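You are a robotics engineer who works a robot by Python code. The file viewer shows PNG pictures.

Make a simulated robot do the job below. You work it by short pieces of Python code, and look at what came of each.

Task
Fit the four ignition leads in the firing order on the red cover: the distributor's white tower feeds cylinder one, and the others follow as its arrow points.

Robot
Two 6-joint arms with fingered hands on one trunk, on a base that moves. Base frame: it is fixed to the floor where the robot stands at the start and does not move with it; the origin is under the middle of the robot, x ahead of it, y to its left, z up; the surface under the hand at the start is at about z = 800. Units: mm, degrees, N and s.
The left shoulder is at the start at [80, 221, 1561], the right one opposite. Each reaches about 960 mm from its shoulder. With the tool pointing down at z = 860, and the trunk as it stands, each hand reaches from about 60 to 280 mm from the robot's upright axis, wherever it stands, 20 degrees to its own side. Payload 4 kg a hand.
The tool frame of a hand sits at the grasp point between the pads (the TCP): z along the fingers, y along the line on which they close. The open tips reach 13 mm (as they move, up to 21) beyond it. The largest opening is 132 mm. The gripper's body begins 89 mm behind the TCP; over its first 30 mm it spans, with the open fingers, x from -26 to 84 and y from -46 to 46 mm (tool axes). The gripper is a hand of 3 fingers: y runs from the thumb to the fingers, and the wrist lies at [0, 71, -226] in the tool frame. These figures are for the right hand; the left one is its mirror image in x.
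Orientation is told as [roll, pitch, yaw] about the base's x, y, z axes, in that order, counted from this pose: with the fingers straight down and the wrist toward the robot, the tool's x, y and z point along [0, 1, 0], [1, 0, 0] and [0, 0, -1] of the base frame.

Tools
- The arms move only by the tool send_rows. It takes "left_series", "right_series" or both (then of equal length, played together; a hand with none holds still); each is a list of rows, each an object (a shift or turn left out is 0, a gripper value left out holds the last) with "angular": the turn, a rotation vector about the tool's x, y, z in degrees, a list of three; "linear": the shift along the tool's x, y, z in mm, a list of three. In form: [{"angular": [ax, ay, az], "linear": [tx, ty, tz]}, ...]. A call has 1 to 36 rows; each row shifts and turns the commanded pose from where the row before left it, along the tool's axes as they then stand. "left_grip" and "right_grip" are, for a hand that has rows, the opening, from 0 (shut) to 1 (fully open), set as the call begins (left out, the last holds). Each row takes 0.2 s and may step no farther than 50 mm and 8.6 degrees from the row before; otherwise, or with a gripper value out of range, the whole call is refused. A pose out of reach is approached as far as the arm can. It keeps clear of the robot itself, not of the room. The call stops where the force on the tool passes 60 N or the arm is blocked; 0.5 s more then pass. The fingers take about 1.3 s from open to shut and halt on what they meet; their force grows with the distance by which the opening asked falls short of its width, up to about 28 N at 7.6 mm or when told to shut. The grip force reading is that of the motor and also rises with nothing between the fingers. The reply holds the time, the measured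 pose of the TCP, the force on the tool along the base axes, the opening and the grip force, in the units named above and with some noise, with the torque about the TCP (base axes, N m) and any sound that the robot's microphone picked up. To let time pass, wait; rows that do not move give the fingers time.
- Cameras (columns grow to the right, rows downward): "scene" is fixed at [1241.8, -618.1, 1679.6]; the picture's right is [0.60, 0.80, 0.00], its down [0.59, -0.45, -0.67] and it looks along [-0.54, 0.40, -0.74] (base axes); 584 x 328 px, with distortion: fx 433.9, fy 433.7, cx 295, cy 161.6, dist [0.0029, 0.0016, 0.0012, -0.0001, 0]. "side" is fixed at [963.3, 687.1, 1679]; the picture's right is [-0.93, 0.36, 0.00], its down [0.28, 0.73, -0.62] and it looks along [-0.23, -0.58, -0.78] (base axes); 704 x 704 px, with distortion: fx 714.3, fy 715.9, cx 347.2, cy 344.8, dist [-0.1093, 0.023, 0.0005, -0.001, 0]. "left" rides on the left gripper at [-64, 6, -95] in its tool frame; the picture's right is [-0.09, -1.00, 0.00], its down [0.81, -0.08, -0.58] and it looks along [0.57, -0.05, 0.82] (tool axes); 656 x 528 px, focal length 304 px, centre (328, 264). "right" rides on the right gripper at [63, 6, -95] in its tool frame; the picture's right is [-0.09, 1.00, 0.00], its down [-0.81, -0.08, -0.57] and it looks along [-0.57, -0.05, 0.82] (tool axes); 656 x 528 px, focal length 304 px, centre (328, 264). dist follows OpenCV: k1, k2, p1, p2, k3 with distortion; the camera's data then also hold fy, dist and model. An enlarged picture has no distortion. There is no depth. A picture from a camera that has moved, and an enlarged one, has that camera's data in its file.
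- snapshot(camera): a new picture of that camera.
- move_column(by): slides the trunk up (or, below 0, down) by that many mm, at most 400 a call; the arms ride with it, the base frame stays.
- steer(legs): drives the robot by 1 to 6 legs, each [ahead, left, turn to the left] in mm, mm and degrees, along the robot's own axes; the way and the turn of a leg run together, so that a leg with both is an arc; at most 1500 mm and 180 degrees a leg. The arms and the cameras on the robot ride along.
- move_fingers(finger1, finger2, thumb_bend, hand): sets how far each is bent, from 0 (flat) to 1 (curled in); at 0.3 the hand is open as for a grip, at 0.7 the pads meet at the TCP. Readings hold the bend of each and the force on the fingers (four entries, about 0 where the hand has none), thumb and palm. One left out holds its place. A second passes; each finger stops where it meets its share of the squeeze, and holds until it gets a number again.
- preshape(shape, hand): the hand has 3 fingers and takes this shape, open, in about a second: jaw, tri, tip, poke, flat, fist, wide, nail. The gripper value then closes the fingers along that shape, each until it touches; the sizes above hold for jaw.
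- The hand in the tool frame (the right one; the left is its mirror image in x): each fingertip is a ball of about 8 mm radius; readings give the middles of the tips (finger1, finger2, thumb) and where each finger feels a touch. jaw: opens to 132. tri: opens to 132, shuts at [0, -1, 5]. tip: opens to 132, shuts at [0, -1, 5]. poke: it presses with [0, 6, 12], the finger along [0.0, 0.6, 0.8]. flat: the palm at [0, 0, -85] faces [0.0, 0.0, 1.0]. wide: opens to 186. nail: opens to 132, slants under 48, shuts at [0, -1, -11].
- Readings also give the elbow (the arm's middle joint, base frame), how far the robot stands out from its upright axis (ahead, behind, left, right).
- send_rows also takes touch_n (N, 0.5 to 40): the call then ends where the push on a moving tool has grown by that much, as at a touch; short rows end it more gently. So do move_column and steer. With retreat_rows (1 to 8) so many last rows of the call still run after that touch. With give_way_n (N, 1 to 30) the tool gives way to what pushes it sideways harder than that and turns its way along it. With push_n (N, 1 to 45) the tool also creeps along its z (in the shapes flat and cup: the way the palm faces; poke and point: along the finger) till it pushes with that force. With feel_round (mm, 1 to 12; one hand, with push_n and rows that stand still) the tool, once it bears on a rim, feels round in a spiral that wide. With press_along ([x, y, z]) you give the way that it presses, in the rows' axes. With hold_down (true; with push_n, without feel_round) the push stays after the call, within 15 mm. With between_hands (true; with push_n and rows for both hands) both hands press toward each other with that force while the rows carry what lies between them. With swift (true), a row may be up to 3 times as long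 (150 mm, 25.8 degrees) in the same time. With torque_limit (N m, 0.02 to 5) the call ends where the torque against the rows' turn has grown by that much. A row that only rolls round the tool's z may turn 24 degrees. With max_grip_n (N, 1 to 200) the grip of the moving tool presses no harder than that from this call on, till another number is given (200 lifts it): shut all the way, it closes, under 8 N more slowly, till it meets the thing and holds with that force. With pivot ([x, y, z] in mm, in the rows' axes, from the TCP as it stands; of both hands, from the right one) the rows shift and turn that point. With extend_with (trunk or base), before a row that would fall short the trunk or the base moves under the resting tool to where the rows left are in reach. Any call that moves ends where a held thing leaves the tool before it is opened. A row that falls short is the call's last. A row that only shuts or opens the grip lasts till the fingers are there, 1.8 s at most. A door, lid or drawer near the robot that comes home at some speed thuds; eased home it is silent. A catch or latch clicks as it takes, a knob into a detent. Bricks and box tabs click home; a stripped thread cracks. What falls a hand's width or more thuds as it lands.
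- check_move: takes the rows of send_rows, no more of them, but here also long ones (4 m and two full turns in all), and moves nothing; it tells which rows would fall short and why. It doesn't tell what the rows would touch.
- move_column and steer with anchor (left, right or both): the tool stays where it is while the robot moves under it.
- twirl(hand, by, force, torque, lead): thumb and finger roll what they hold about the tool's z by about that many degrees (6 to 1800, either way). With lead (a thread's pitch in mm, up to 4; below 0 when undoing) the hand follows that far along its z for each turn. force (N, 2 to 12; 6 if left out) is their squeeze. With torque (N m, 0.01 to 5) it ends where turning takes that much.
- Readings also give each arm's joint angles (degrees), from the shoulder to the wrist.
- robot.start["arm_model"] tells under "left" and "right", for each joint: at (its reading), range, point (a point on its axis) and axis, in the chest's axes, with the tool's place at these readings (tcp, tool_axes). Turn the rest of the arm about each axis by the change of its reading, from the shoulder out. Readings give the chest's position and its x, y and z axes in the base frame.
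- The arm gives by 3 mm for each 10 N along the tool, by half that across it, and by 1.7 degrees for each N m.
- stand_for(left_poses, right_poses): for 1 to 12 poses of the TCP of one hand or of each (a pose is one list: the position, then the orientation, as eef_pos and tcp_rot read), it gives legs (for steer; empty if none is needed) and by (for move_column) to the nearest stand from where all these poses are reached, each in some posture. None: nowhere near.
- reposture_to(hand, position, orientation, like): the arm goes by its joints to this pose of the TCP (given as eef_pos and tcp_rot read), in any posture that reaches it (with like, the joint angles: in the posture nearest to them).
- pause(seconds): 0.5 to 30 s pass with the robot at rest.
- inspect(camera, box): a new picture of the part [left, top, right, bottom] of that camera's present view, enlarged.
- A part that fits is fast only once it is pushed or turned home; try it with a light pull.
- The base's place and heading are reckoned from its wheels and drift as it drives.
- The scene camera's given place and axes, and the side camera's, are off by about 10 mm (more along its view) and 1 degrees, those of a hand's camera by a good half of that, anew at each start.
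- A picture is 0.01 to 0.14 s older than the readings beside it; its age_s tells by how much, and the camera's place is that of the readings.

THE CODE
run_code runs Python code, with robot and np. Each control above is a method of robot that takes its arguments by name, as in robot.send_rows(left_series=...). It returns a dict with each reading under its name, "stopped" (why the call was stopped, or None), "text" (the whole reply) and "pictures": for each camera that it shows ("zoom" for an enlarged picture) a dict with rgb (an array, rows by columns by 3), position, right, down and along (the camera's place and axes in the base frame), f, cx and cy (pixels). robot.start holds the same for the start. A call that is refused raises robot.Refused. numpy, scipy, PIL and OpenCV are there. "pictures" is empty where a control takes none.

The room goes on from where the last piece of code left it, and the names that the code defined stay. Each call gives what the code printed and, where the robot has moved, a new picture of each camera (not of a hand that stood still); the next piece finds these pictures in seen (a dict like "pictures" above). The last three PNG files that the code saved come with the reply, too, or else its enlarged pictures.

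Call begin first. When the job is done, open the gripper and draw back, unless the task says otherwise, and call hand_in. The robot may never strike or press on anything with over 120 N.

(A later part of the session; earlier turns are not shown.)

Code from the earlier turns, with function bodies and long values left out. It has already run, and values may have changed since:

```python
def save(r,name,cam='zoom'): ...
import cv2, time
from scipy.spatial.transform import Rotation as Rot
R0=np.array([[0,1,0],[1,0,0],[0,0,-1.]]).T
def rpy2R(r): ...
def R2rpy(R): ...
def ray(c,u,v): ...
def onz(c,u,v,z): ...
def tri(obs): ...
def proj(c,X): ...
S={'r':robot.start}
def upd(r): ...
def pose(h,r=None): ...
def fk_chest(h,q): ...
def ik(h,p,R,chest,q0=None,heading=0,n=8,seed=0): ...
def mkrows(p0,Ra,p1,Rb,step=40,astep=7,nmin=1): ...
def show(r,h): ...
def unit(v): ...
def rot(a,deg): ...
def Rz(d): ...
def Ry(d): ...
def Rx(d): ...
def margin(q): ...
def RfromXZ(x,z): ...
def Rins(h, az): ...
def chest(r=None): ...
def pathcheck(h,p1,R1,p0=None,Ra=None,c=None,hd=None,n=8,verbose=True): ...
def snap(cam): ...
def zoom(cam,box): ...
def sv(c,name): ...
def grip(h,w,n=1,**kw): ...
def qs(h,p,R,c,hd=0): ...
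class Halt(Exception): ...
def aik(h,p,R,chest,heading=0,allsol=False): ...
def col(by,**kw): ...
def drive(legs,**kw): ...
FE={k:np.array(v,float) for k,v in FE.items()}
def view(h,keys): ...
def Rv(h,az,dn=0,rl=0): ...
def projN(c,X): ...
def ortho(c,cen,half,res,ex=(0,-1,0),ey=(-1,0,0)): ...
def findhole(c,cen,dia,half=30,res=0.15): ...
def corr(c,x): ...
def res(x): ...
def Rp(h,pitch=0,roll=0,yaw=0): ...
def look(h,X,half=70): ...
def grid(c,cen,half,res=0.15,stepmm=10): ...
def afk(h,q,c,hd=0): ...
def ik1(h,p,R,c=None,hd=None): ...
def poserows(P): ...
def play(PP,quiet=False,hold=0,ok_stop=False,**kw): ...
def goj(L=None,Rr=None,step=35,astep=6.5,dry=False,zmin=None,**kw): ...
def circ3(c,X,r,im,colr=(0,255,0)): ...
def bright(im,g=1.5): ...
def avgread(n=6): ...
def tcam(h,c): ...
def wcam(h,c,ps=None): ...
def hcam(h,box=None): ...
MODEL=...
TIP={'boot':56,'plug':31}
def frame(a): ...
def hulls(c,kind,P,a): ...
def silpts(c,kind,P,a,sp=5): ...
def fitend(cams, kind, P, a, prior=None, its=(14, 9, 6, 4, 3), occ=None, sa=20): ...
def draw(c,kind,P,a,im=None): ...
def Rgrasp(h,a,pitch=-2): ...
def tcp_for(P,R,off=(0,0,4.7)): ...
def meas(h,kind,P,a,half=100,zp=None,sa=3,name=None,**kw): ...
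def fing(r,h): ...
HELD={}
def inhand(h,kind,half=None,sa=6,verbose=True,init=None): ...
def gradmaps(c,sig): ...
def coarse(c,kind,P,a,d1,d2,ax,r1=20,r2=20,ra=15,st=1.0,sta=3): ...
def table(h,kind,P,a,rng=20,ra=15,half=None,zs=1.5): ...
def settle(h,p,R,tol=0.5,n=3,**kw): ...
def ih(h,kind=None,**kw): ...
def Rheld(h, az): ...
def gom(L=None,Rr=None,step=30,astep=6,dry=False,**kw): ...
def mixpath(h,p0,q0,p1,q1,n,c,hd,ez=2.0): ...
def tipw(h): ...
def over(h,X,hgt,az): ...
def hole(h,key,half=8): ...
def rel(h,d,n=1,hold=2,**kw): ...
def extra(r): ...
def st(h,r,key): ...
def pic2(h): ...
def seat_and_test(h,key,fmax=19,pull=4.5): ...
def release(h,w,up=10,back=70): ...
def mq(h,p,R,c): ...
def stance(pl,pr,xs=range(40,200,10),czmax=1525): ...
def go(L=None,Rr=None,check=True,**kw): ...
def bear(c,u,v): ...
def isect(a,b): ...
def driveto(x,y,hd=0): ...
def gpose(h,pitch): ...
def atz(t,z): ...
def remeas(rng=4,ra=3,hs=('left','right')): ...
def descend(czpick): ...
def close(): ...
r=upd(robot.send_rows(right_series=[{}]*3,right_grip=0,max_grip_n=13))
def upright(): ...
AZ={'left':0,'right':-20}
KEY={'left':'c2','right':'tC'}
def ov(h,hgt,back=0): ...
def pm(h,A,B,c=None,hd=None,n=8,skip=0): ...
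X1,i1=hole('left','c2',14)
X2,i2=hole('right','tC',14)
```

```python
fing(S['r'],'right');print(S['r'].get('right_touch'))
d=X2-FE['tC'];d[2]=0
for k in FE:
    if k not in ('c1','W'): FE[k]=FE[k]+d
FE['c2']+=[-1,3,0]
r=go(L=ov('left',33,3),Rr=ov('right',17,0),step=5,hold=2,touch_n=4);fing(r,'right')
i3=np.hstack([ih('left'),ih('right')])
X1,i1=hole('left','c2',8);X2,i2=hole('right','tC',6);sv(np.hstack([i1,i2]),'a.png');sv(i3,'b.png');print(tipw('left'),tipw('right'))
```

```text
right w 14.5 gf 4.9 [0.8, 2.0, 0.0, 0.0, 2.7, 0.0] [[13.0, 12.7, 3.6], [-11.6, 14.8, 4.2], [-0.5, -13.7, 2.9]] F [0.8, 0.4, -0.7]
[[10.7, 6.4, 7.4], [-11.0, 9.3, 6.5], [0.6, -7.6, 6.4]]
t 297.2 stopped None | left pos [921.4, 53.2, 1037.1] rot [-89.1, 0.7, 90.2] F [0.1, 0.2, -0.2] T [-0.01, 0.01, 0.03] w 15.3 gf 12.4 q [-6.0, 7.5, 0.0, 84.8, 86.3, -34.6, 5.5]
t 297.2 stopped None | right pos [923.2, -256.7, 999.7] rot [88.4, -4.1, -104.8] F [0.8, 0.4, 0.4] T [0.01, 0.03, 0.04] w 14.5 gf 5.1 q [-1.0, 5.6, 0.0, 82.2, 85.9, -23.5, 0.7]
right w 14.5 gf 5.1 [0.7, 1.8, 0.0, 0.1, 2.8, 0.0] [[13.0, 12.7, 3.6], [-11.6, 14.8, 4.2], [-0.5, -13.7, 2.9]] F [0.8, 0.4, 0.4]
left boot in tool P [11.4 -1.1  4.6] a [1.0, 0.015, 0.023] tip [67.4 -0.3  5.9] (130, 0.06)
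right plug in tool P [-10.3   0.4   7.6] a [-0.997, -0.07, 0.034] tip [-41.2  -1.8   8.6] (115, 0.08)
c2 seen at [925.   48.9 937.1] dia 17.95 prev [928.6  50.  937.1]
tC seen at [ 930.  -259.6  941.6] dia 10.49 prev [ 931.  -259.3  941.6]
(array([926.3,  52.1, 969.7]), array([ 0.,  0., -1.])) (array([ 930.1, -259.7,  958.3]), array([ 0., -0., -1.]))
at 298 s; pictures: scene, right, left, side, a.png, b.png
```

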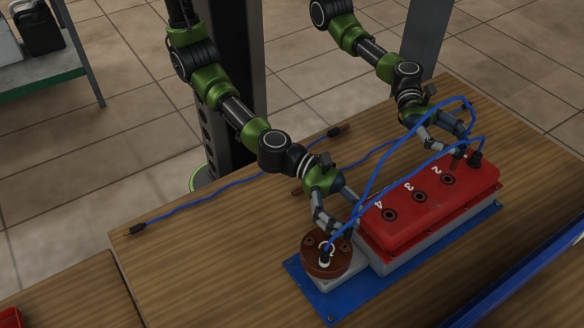

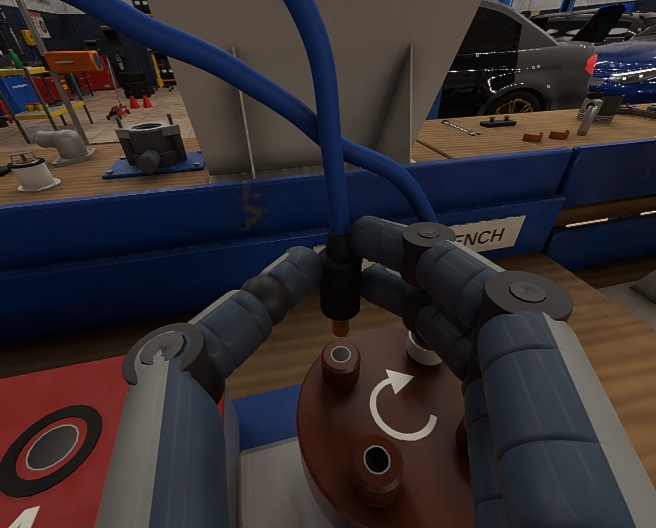

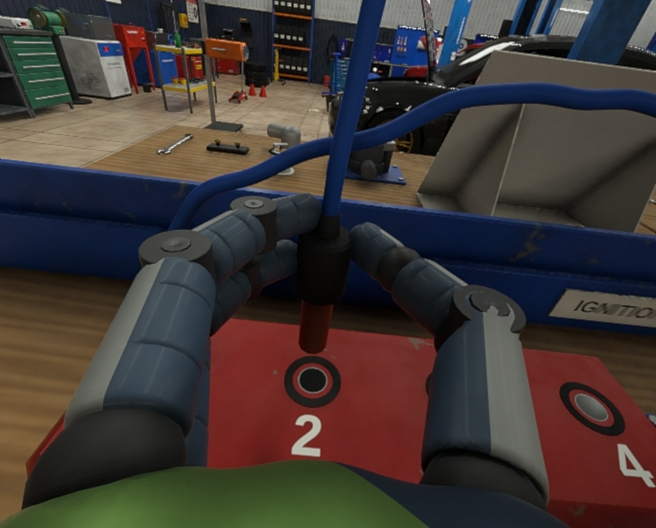

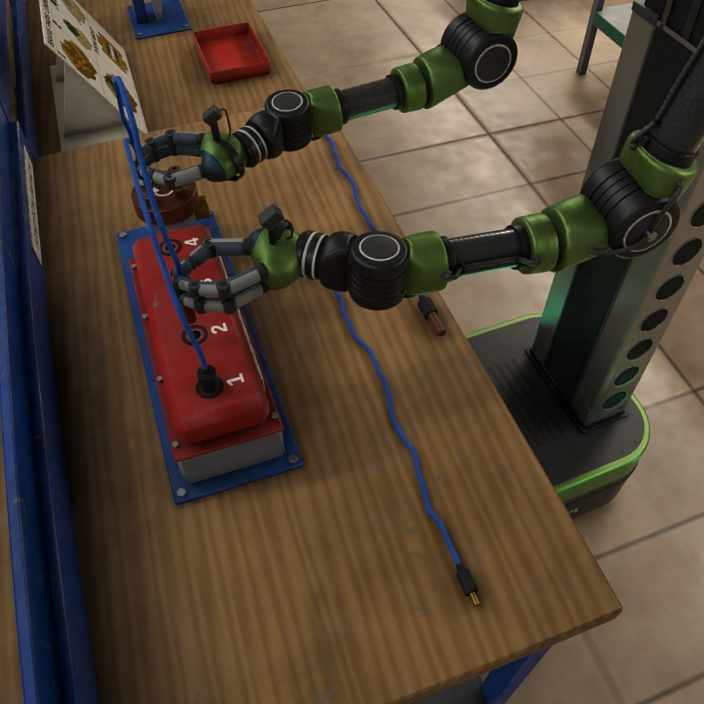

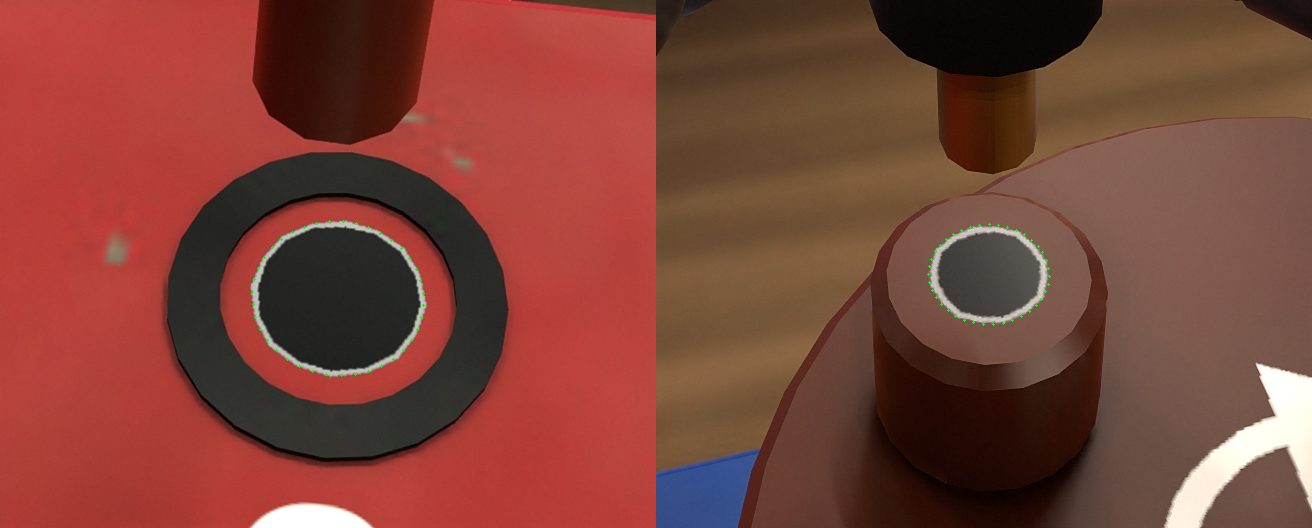

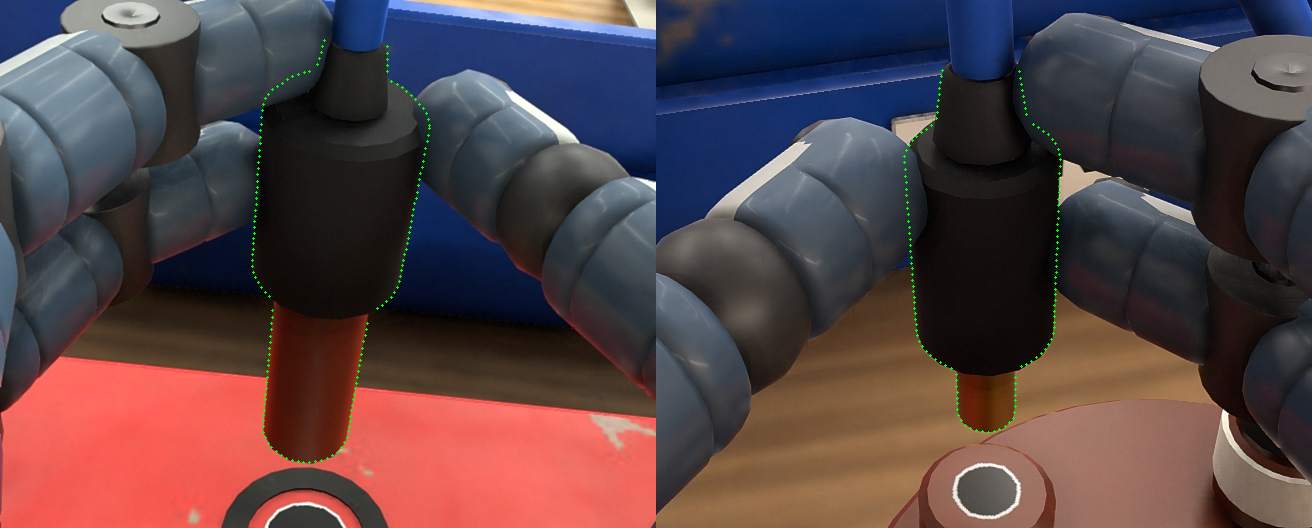

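```python
FE['tC']=X2.copy();FE['c2']=X1+[1,0,0]
t=ov('right',4);go(Rr=t,step=4,hold=1,quiet=True,touch_n=3);print(settle('right',*t,step=3,n=2))
ih('right');st('right',S['r'],'tC')
for i in range(10):
    t,a=tipw('right');d=FE['tC']-t
    r=rel('right',[0,0,-1.5],2,touch_n=4);F,d=st('right',r,'tC')
    if r['stopped'] or np.linalg.norm(F)>3.5 or d[2]<-7: break
sv(pic2('right'),'a.png');sv(bright(zoom('scene',[315,218,375,266])['rgb']),'b.png')
```

```text
[-1.6  0.7 -1.8]
right plug in tool P [-10.8   0.3   8. ] a [-0.997, -0.07, 0.033] tip [-41.7  -1.9   9. ] (110, 0.05)
tip-hole [-1.3  0.7  1.7] F [-0.7 -0.3 -0.1] ff [0.8, 1.8, 2.8] w 14.5 []
tip-hole [-0.3  0.8  1. ] F [ 0.1 -0.4 -0.5] ff [0.9, 1.8, 2.7] w 14.5 []
tip-hole [-2.2  0.7 -0.7] F [-0.3 -0.2 -0.8] ff [1.0, 1.8, 2.8] w 14.5 []
tip-hole [-0.9  1.7 -1. ] F [-0.2 -0.1 -0.3] ff [0.9, 1.8, 2.7] w 14.5 []
tip-hole [ 0.3  2.4 -0.9] F [0.2 0.  2.6] ff [1.3, 2.2, 3.2] w 14.2 []
tip-hole [-0.9  2.  -2. ] F [ 0.  -0.3  3.9] ff [1.3, 2.1, 3.1] w 15.1 []
at 306 s; pictures: scene, right, side, a.png, b.png
```

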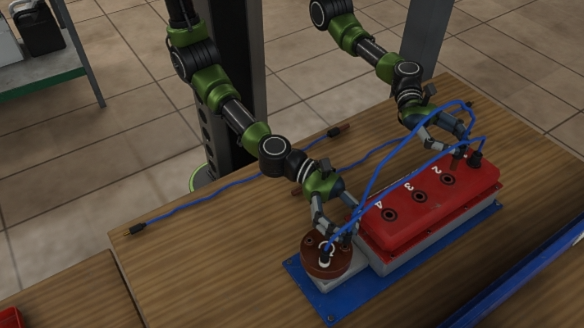

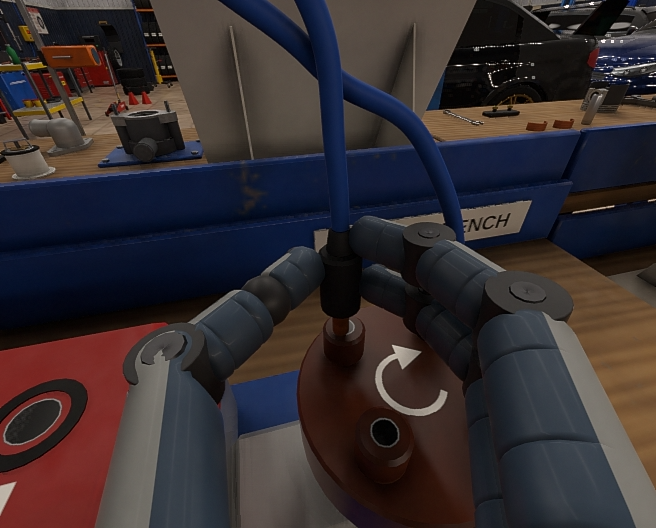

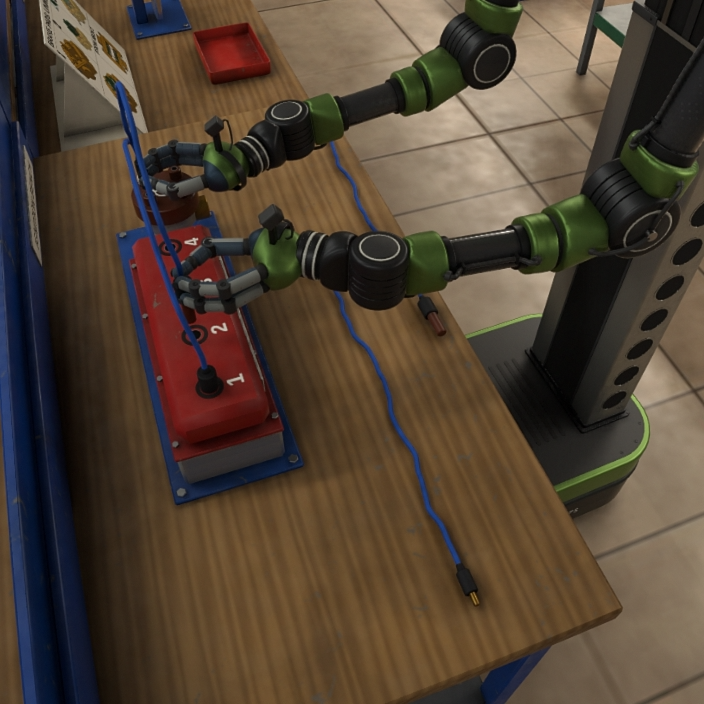

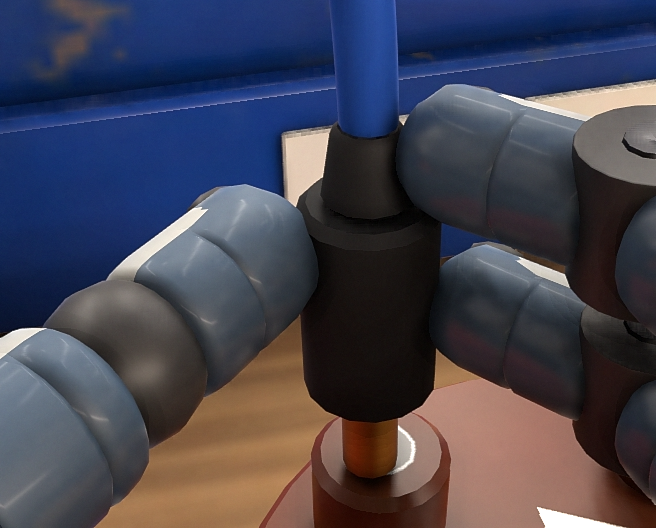

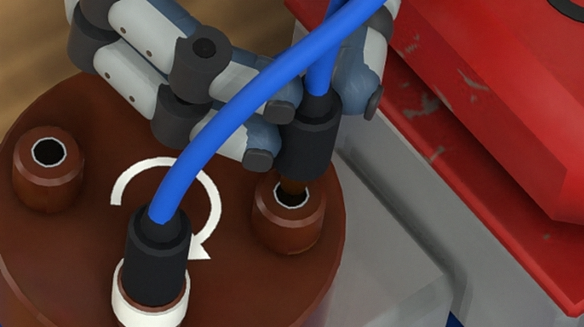

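```python
r=rel('right',[0.6,-1.0,3.2],2);st('right',r,'tC');ih('right')
for i in range(5):
    t,a=tipw('right');d=FE['tC']+[0.3,0,1.5]-t
    if np.linalg.norm(d[:2])<0.6: break
    r=rel('right',[d[0]*.8,d[1]*.8,np.clip(d[2],-1,1)*.6],1);st('right',r,'tC')
i1=ih('right');print(tipw('right')[0]-FE['tC'],tipw('right')[1].round(3).tolist())
sv(np.hstack([pic2('right'),i1]),'a.png');sv(bright(zoom('scene',[315,218,375,266])['rgb']),'b.png')
```

```text
tip-hole [-0.5  0.3 -1.3] F [0.1 0.4 0.9] ff [1.1, 2.0, 3.3] w 15.2 []
right plug in tool P [-10.    0.3   8. ] a [-0.996, -0.086, 0.018] tip [-40.9  -2.4   8.5] (114, 0.05)
tip-hole [-0.7  0.4 -1.2] F [-0.3 -0.2 -0.5] ff [1.2, 1.9, 3.1] w 15.2 []
tip-hole [ 0.7 -0.4 -0.1] F [-0.3  0.1 -0.2] ff [1.1, 1.9, 3.2] w 15.2 []
tip-hole [0.2 0.4 1.4] F [-0.1 -0.3 -0. ] ff [1.0, 1.9, 3.2] w 15.2 []
right plug in tool P [-10.1   0.4   8. ] a [-0.997, -0.077, 0.024] tip [-41.   -2.    8.8] (113, 0.05)
[ 0.4 -0.   1.4] [-0.012, 0.009, -1.0]
at 310 s; pictures: scene, right, side, a.png, b.png
```

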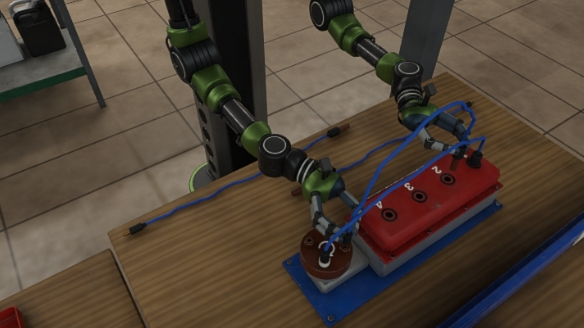

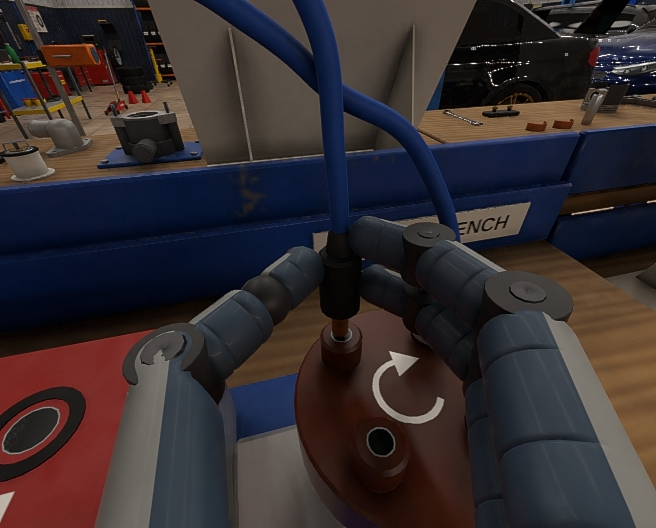

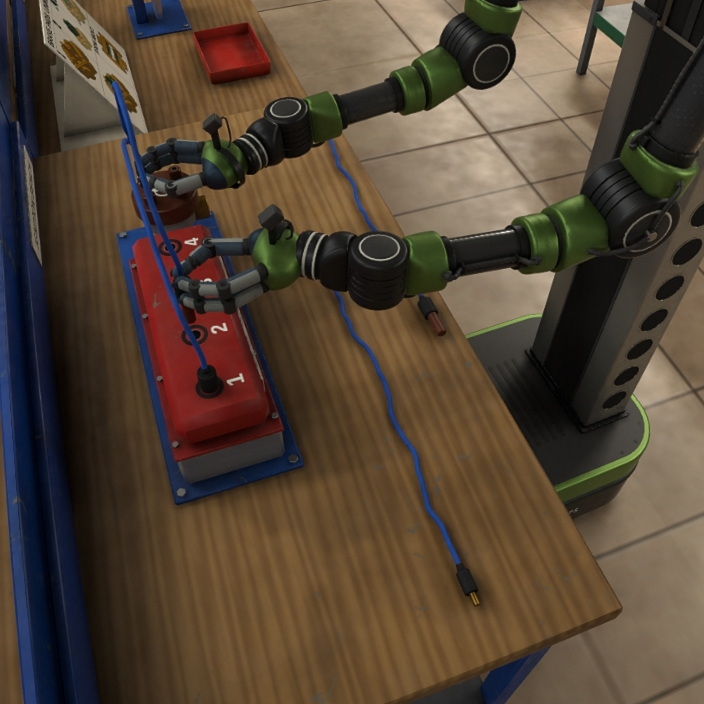

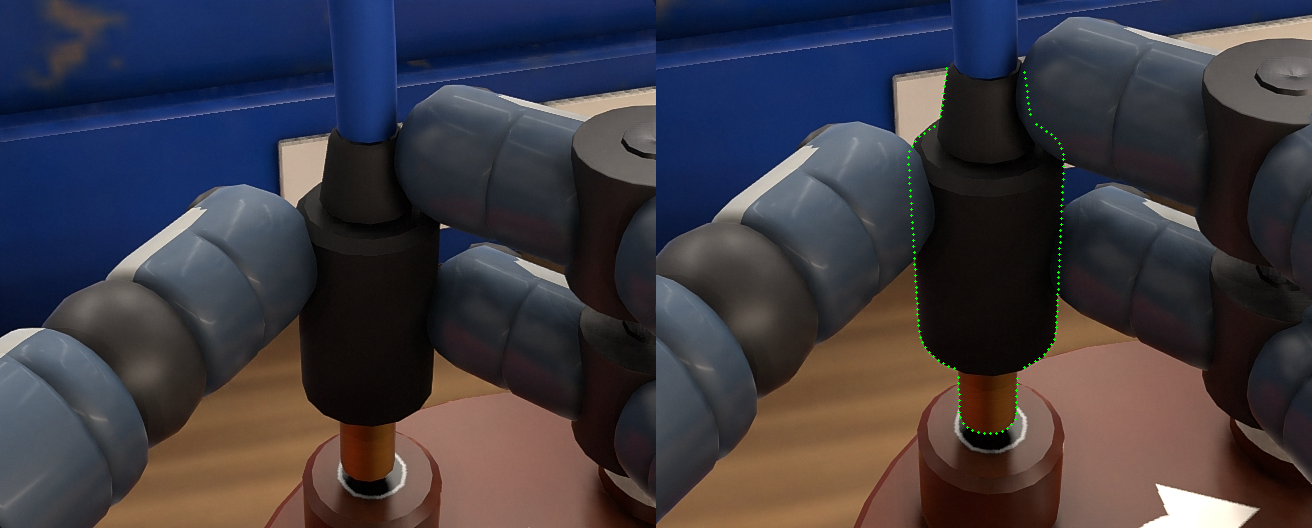

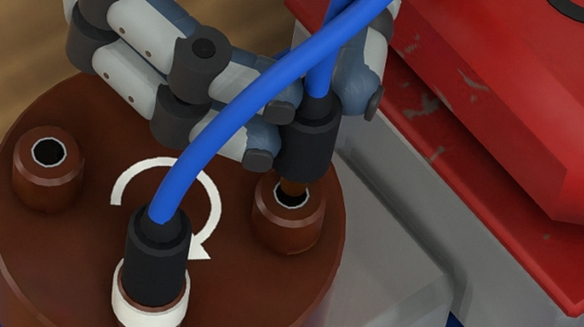

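```python
FE['tC']+=[0,-0.4,-1.0]
r=rel('right',[0,-0.5,-5],4,touch_n=3);F,d=st('right',r,'tC')
for i in range(6):
    if r['stopped'] or np.linalg.norm(F)>3.8 or d[2]<-7: break
    r=rel('right',[0,0,-1.5],2,touch_n=4);F,d=st('right',r,'tC')
sv(pic2('right'),'a.png');sv(bright(zoom('scene',[315,218,375,266])['rgb']),'b.png')
```

```text
tip-hole [ 0.3  0.  -2.4] F [-0.  -0.1 -0.3] ff [1.0, 2.3, 3.0] w 15.6 []
tip-hole [-0.   0.3 -3.4] F [ 0.  -0.3  0.7] ff [1.1, 2.0, 2.9] w 15.6 []
tip-hole [ 0.3  1.1 -4.5] F [-0.3  0.3  2.8] ff [1.3, 2.0, 3.0] w 15.6 []
tip-hole [ 1.4  0.4 -5. ] F [-0.1 -0.1  3.3] ff [2.4, 4.0, 5.9] w 13.5 []
tip-hole [ 0.4  1.2 -6. ] F [ 0.2 -0.2  4.8] ff [1.7, 3.0, 4.2] w 12.8 []
at 316 s; pictures: scene, right, side, a.png, b.png
```

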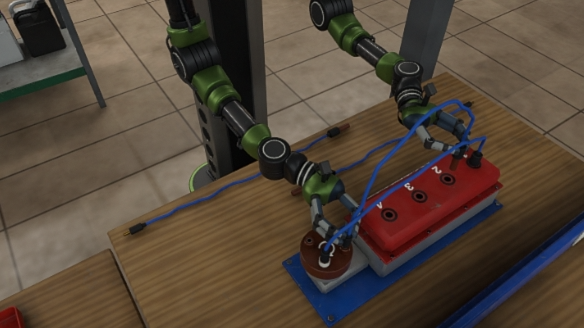

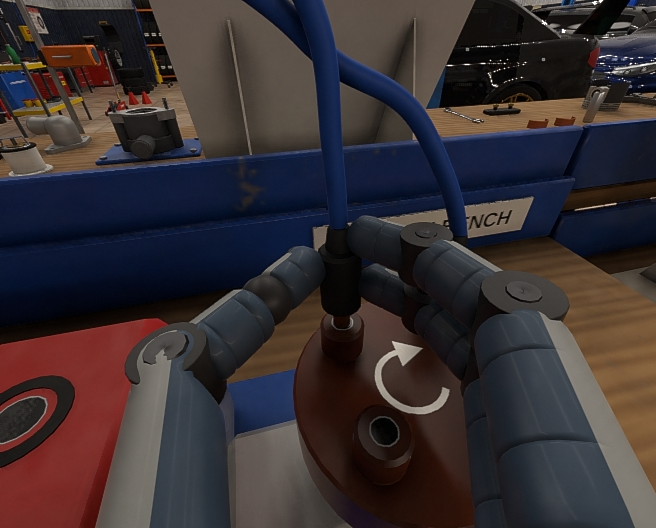

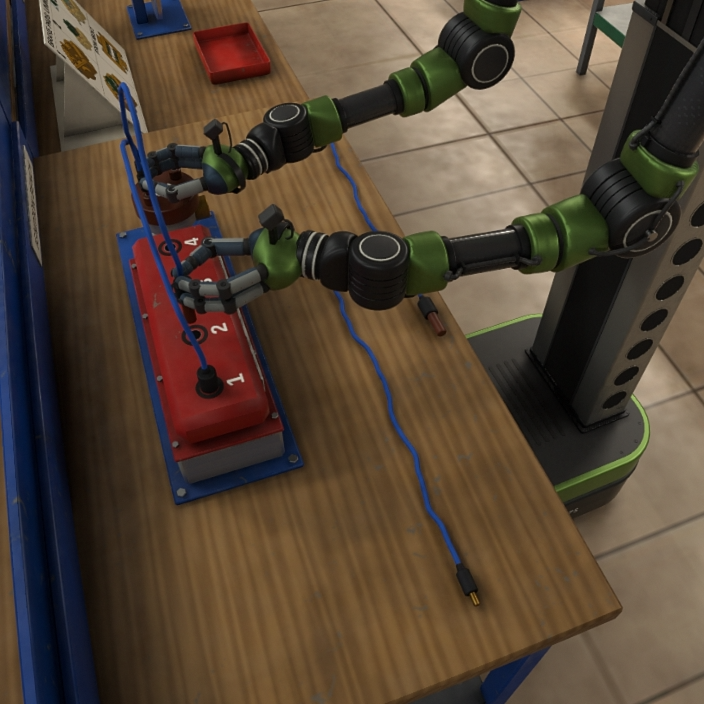

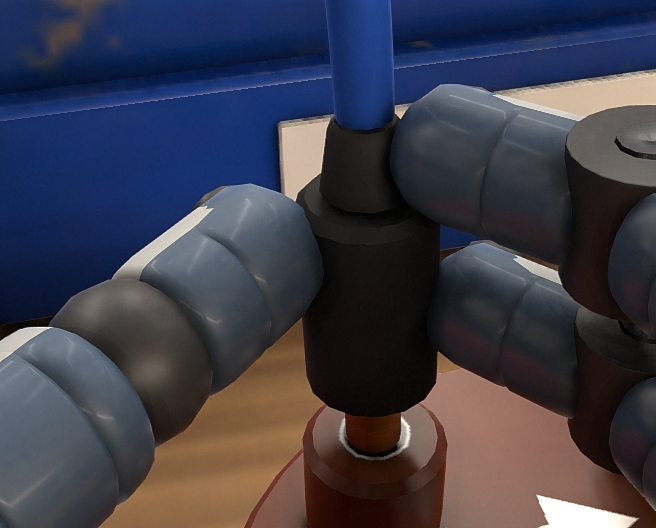

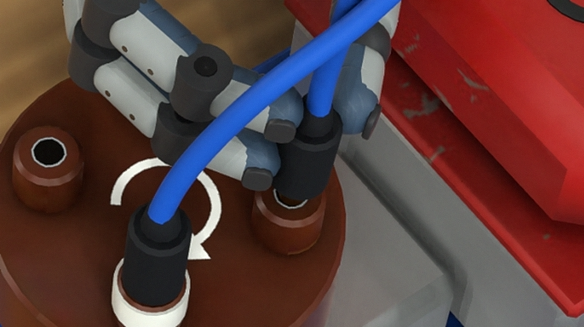

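```python
MODEL['plugb']=MODEL['plug'][:2];TIP['plugb']=31;MODEL['bootb']=MODEL['boot'][:2];TIP['bootb']=56
keep=HELD['right']
for ini in [(keep[0]+[1,0,1],keep[1]),(keep[0]+[2,0,0],keep[1]),(keep[0]+[0,0,2],keep[1])]:
    im=inhand('right','plugb',init=ini,sa=3)
r=upd(robot.pause(seconds=0.5));fing(r,'right');print(r.get('right_touch'),r['right_mean force'],r['right_wrist_torque'])
p,R=pose('right');print('axis at hole, in tool',R.T@(FE['tC']-p),R.T@[0,0,-1.],R.T@(FE['tC']+[0,0,26]-p))
sv(im,'a.png');sv(bright(zoom('side',[125,150,185,210])['rgb']),'b.png')
```

```text
right plugb in tool P [-8.8  0.7  8.6] a [-0.998, -0.054, -0.028] tip [-39.8  -0.9   7.8] (89, 0.06)
right plugb in tool P [-8.9  0.7  8.7] a [-0.998, -0.055, -0.029] tip [-39.8  -0.9   7.8] (86, 0.05)
right plugb in tool P [-8.8  0.8  8.6] a [-0.998, -0.054, -0.023] tip [-39.7  -0.9   7.8] (88, 0.06)
right w 11.6 gf 8.5 [2.0, 3.4, 0.1, 0.1, 4.4, 0.1] [[11.8, 12.4, 4.7], [-11.6, 14.8, 4.2], [0.5, -13.5, 3.1]] F [-1.5, 0.0, 4.9]
[[10.1, 6.8, 6.4], [-10.7, 8.8, 6.3], [0.1, -6.9, 5.5]] [-0.65, 0.02, 4.03] [0.0, -0.03, -0.02]
axis at hole, in tool [-34.9  -0.4   8.4] [-1.  -0.1  0. ] [-9.   1.4  7.5]
at 316 s; pictures: scene, side, a.png, b.png
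```

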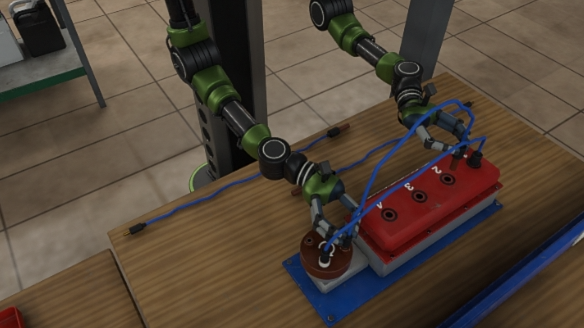

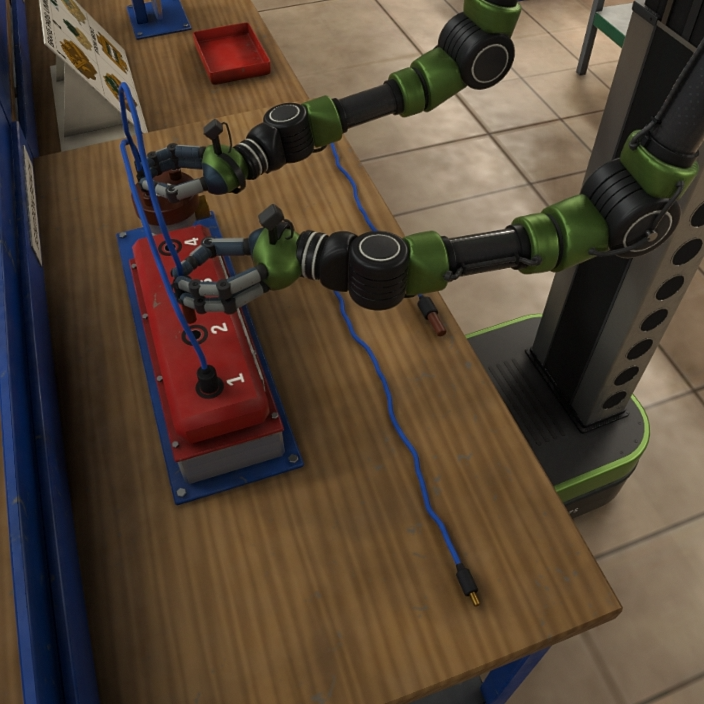

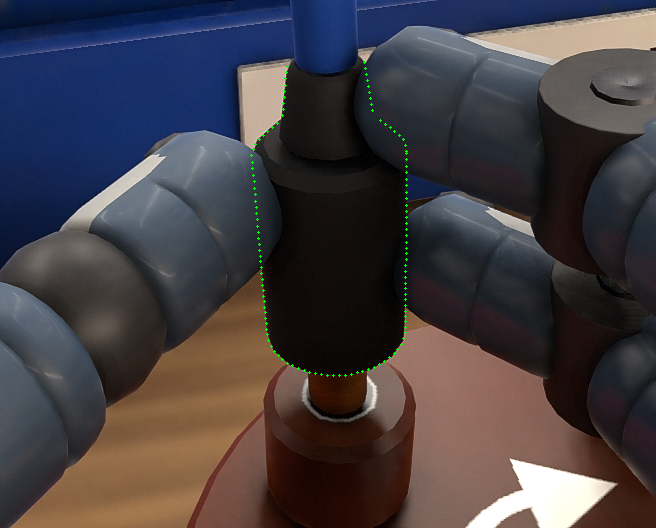

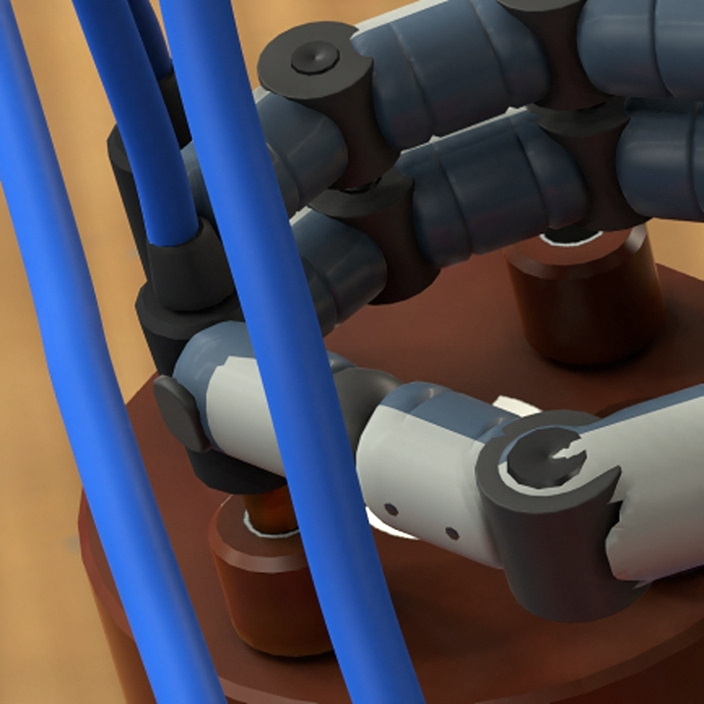

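```python
r=upd(robot.send_rows(right_series=[{},{'linear':[1.5,0,1.2]},{'linear':[1.2,0,1.2]},{'linear':[0,0,1.2]},{}],right_grip=23/132));fing(r,'right');print(extra(r),r['stopped'])
im=inhand('right','plugb',init=(np.array([-10.5,0.7,5]),unit([-1,-.055,0.0])),sa=4)
sv(np.hstack([im,pic2('right')]),'a.png')
```

```text
right w 23.0 gf 0.0 [0.0, 0.1, 0.0, 0.0, 0.0, 0.0] [[11.3, 19.0, 6.2], [-12.6, 20.0, 4.4], [-0.6, -20.3, 3.7]] F [-0.2, -1.0, -0.1]
[] None
right plugb in tool P [-9.3  0.7  5.2] a [-0.996, -0.063, -0.058] tip [-40.2  -1.2   3.4] (150, 0.06)
at 318 s; pictures: scene, right, side, a.png
```

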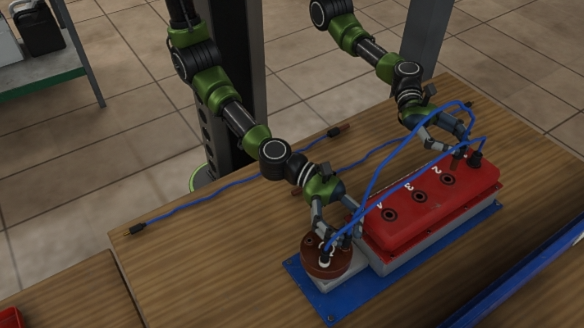

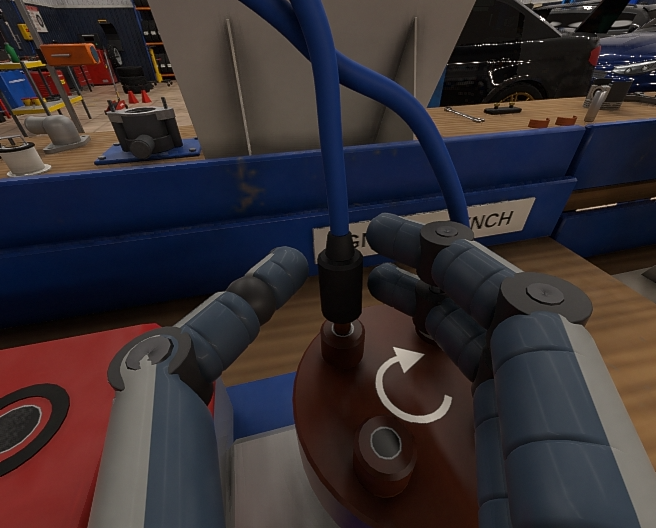

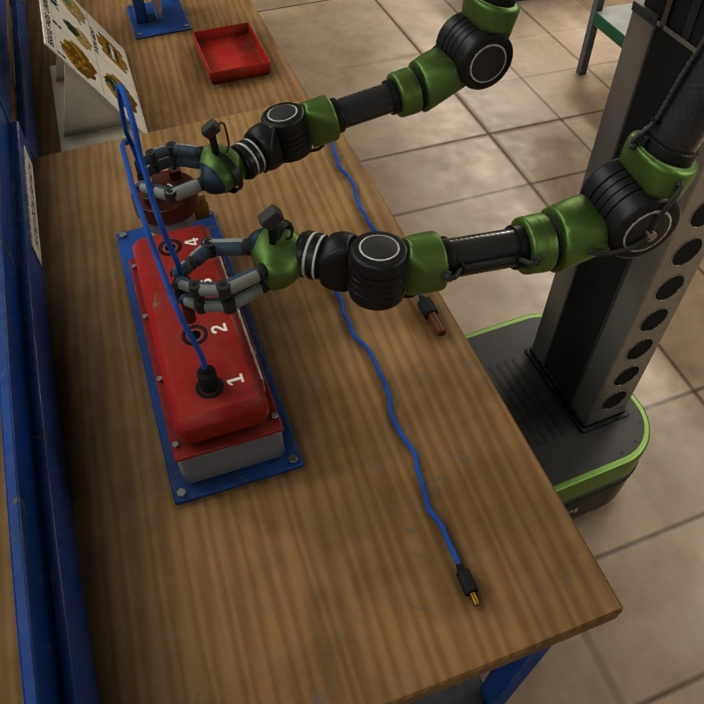

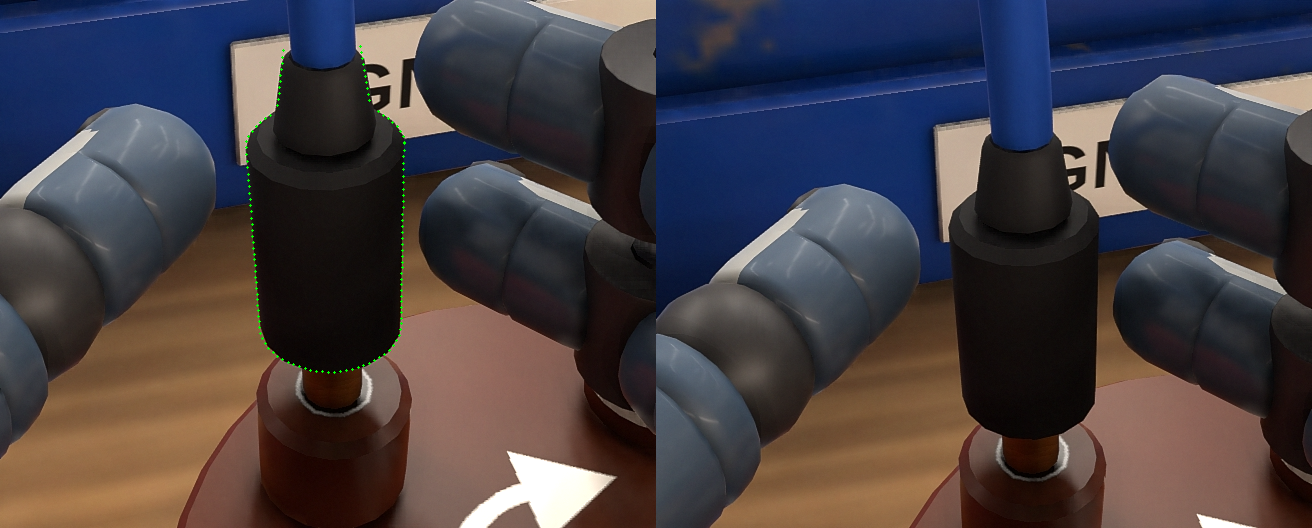

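```python
def push_home(h,key,step,fmax=27,n=24,dmin=None):
    for i in range(n):
        r=rel(h,[0,0,-step],2,hold=1);F,d=st(h,r,key)
        if any('snap' in e for e in extra(r)): return True
        if r['stopped'] or np.linalg.norm(F)>fmax or extra(r) or (dmin and d[2]<dmin): return False
    return False
rel('right',[0,0,1.0],1)
r=upd(robot.send_rows(right_series=[{}]*3,right_grip=0,max_grip_n=18));fing(r,'right')
im=inhand('right','plugb',init=HELD['right'][:2],sa=4)
print(push_home('right','tC',1.8,dmin=-21))
sv(np.hstack([im,pic2('right')]),'a.png')
```

```text
right w 11.4 gf 18.0 [6.2, 8.8, 0.0, 0.0, 16.1, 0.0] [[12.0, 12.0, 4.5], [-11.9, 14.7, 4.3], [-0.2, -14.0, 3.8]] F [-0.2, 0.2, 0.6]
right plugb in tool P [-10.3   0.5   4.9] a [-0.998, -0.057, -0.021] tip [-41.2  -1.3   4.3] (97, 0.07)
tip-hole [-1.1 -0.4 -5.8] F [-0.3  0.2  1.7] ff [6.9, 9.0, 17.2] w 12.0 []
tip-hole [-0.3  1.2 -6.5] F [-0.7  0.5  5.2] ff [7.4, 9.2, 17.2] w 12.0 []
tip-hole [-0.7  0.9 -9.4] F [0.3 0.4 4. ] ff [7.2, 9.1, 17.1] w 12.0 []
tip-hole [ -0.6   0.5 -11.4] F [0.6 0.5 5.3] ff [7.3, 8.9, 17.1] w 12.0 []
tip-hole [ -0.3   0.8 -10.1] F [ 0.3 -0.1  6.7] ff [7.5, 8.9, 17.1] w 12.0 []
tip-hole [  0.2   0.6 -11.2] F [ 0.2 -0.2  9.3] ff [7.7, 9.4, 17.1] w 12.0 []
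tip-hole [ -0.4   1.3 -12. ] F [-1.  -0.9 12.7] ff [7.9, 9.6, 17.1] w 11.7 []
tip-hole [  0.2   1.6 -12.3] F [-0.3  0.4 14.3] ff [8.1, 9.9, 17.0] w 11.7 []
tip-hole [  0.2   1.8 -12.7] F [ 0.  -0.9 16.7] ff [8.4, 10.0, 17.0] w 11.6 []
tip-hole [  0.1   2.3 -14.3] F [-1.1 -0.6 20. ] ff [8.8, 10.4, 16.8] w 11.6 []
tip-hole [ -0.5   1.2 -17. ] F [-0.8 -0.4 16.3] ff [8.5, 10.0, 17.1] w 11.6 ['heard: snap']
True
at 328 s; pictures: scene, right, side, a.png
```

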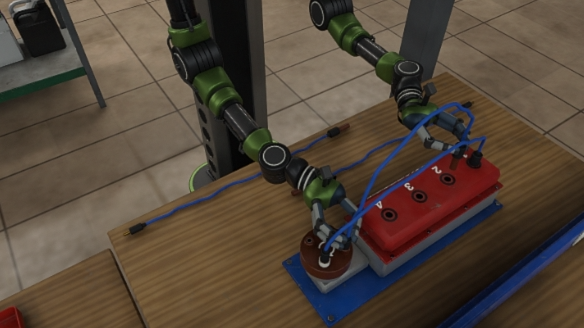

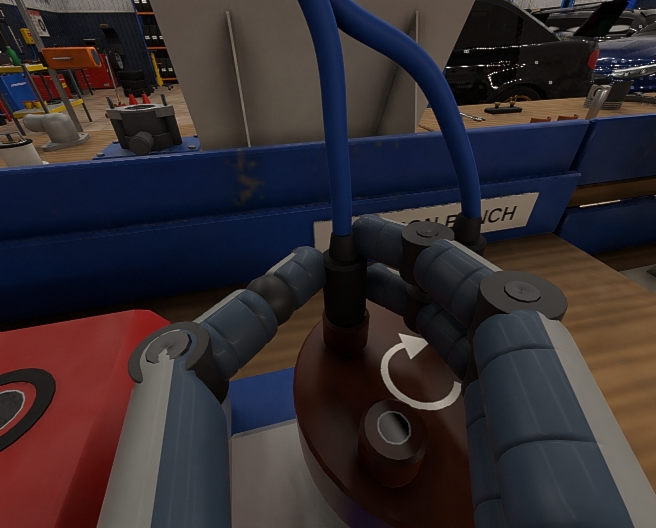

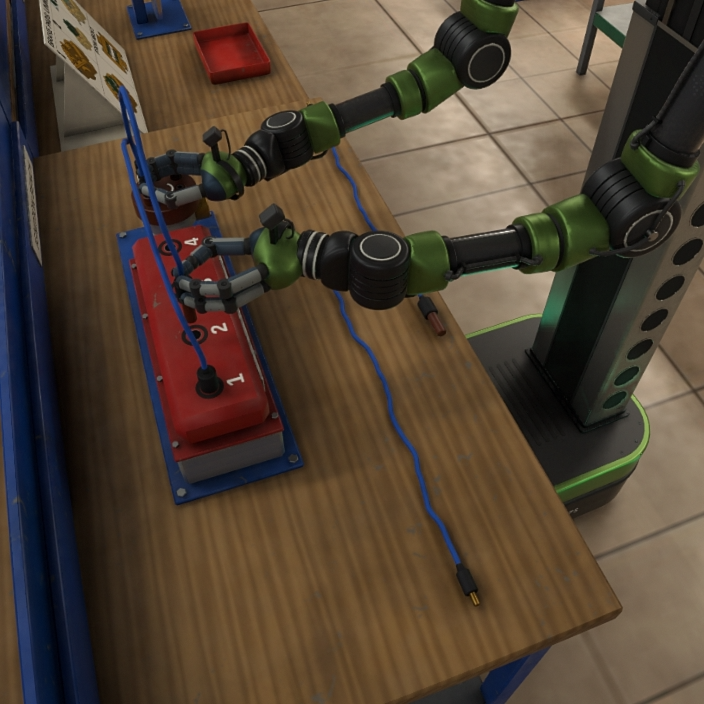

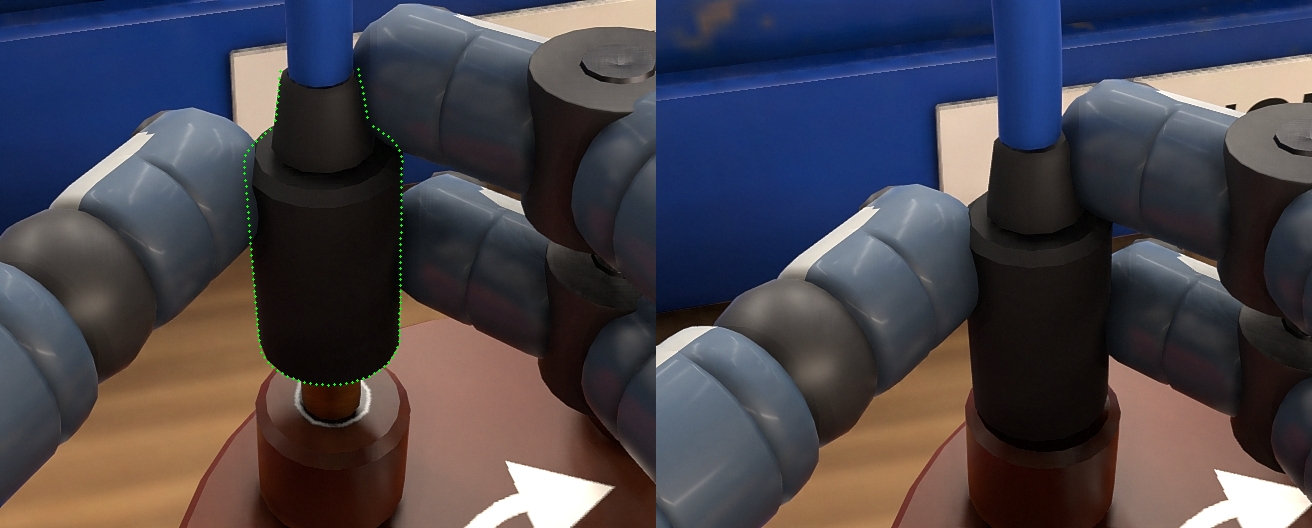

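```python
seat_and_test('right','tC',fmax=21)
def centre(h,key,hgt=2.5,tol=0.6):
    for i in range(7):
        t,a=tipw(h);d=FE[key]+[0,0,hgt]-t
        if np.linalg.norm(d[:2])<tol and abs(d[2])<1.6: break
        r=rel(h,d*.8,1,touch_n=3)
    st(h,S['r'],key)
print('LEFT');ih('left')
X1,i1=hole('left','c2',8);FE['c2']=X1+[1,0,0]
go(L=ov('left',5),step=6,hold=1,quiet=True,touch_n=3);ih('left');centre('left','c2',3)
sv(np.hstack([pic2('left'),cv2.resize(bright(zoom('scene',[423,150,471,198])['rgb']),(943,528))]),'a.png')
r=rel('left',[0,0,-12],6,touch_n=3);st('left',r,'c2')
sv(pic2('left'),'b.png')
```

```text
tip-hole [ -0.7   1.2 -17.2] F [-1.  -1.2 17.7] ff [8.9, 10.1, 17.0] w 11.6 []
tip-hole [ -0.4   1.2 -17.4] F [-2.  -1.9 20.5] ff [9.0, 10.5, 17.0] w 11.7 []
tip-hole [ -0.5   1.3 -17.5] F [-1.5 -1.9 22.5] ff [9.2, 10.5, 16.7] w 11.7 []
-- pull
tip-hole [ -0.7   1.3 -17.3] F [-1.3 -0.3 18. ] ff [8.7, 9.7, 17.4] w 11.7 []
tip-hole [ -0.9   1.3 -17. ] F [-1.7 -0.3 12. ] ff [8.3, 9.5, 17.6] w 11.7 []
tip-hole [ -0.8   1.2 -17.8] F [ 0.5 -0.1  6.1] ff [8.1, 9.0, 17.6] w 11.7 []
tip-hole [ -1.    1.1 -17.5] F [0.9 0.3 2.1] ff [7.5, 8.7, 18.1] w 11.7 []
tip-hole [ -1.8  -0.  -14.8] F [ 1.   1.3 -0.5] ff [7.1, 8.2, 18.4] w 11.6 []
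tip-hole [ -0.8   1.7 -13.7] F [ 0.8  0.2 -6.3] ff [7.0, 8.8, 17.8] w 11.6 []
-- back
tip-hole [ -0.7   1.5 -13.7] F [ 0.3 -0.2 -3.6] ff [7.3, 9.2, 17.6] w 11.6 []
tip-hole [  0.1   1.1 -13.9] F [-0.  -0.   0.6] ff [7.5, 9.0, 18.1] w 11.6 []
tip-hole [  0.1   1.  -14.2] F [0.3 0.1 5.8] ff [7.8, 9.2, 17.9] w 11.6 []
LEFT
left boot in tool P [11.3 -1.1  4.8] a [0.999, 0.016, 0.031] tip [67.3 -0.2  6.5] (133, 0.07)
c2 seen at [926.7  48.3 937.1] dia 17.96 prev [926.   48.9 937.1]
left boot in tool P [11.1 -1.1  4.7] a [0.999, 0.015, 0.028] tip [67.1 -0.3  6.3] (130, 0.07)
tip-hole [-0.  -0.1  2.1] F [ 0.1 -0.2 -0.6] ff [4.1, 5.8, 11.5] w 15.3 []
tip-hole [ 0.8 -1.1 -2.2] F [-1.2  1.2  2.7] ff [4.2, 6.2, 11.3] w 15.3 ["stopped in row 6 (left hand): the force on the tool changed by as much as was asked; the commanded pose now lies on the row's line, as far along as the tool got"]
at 343 s; pictures: scene, right, left, side, a.png, b.png
```

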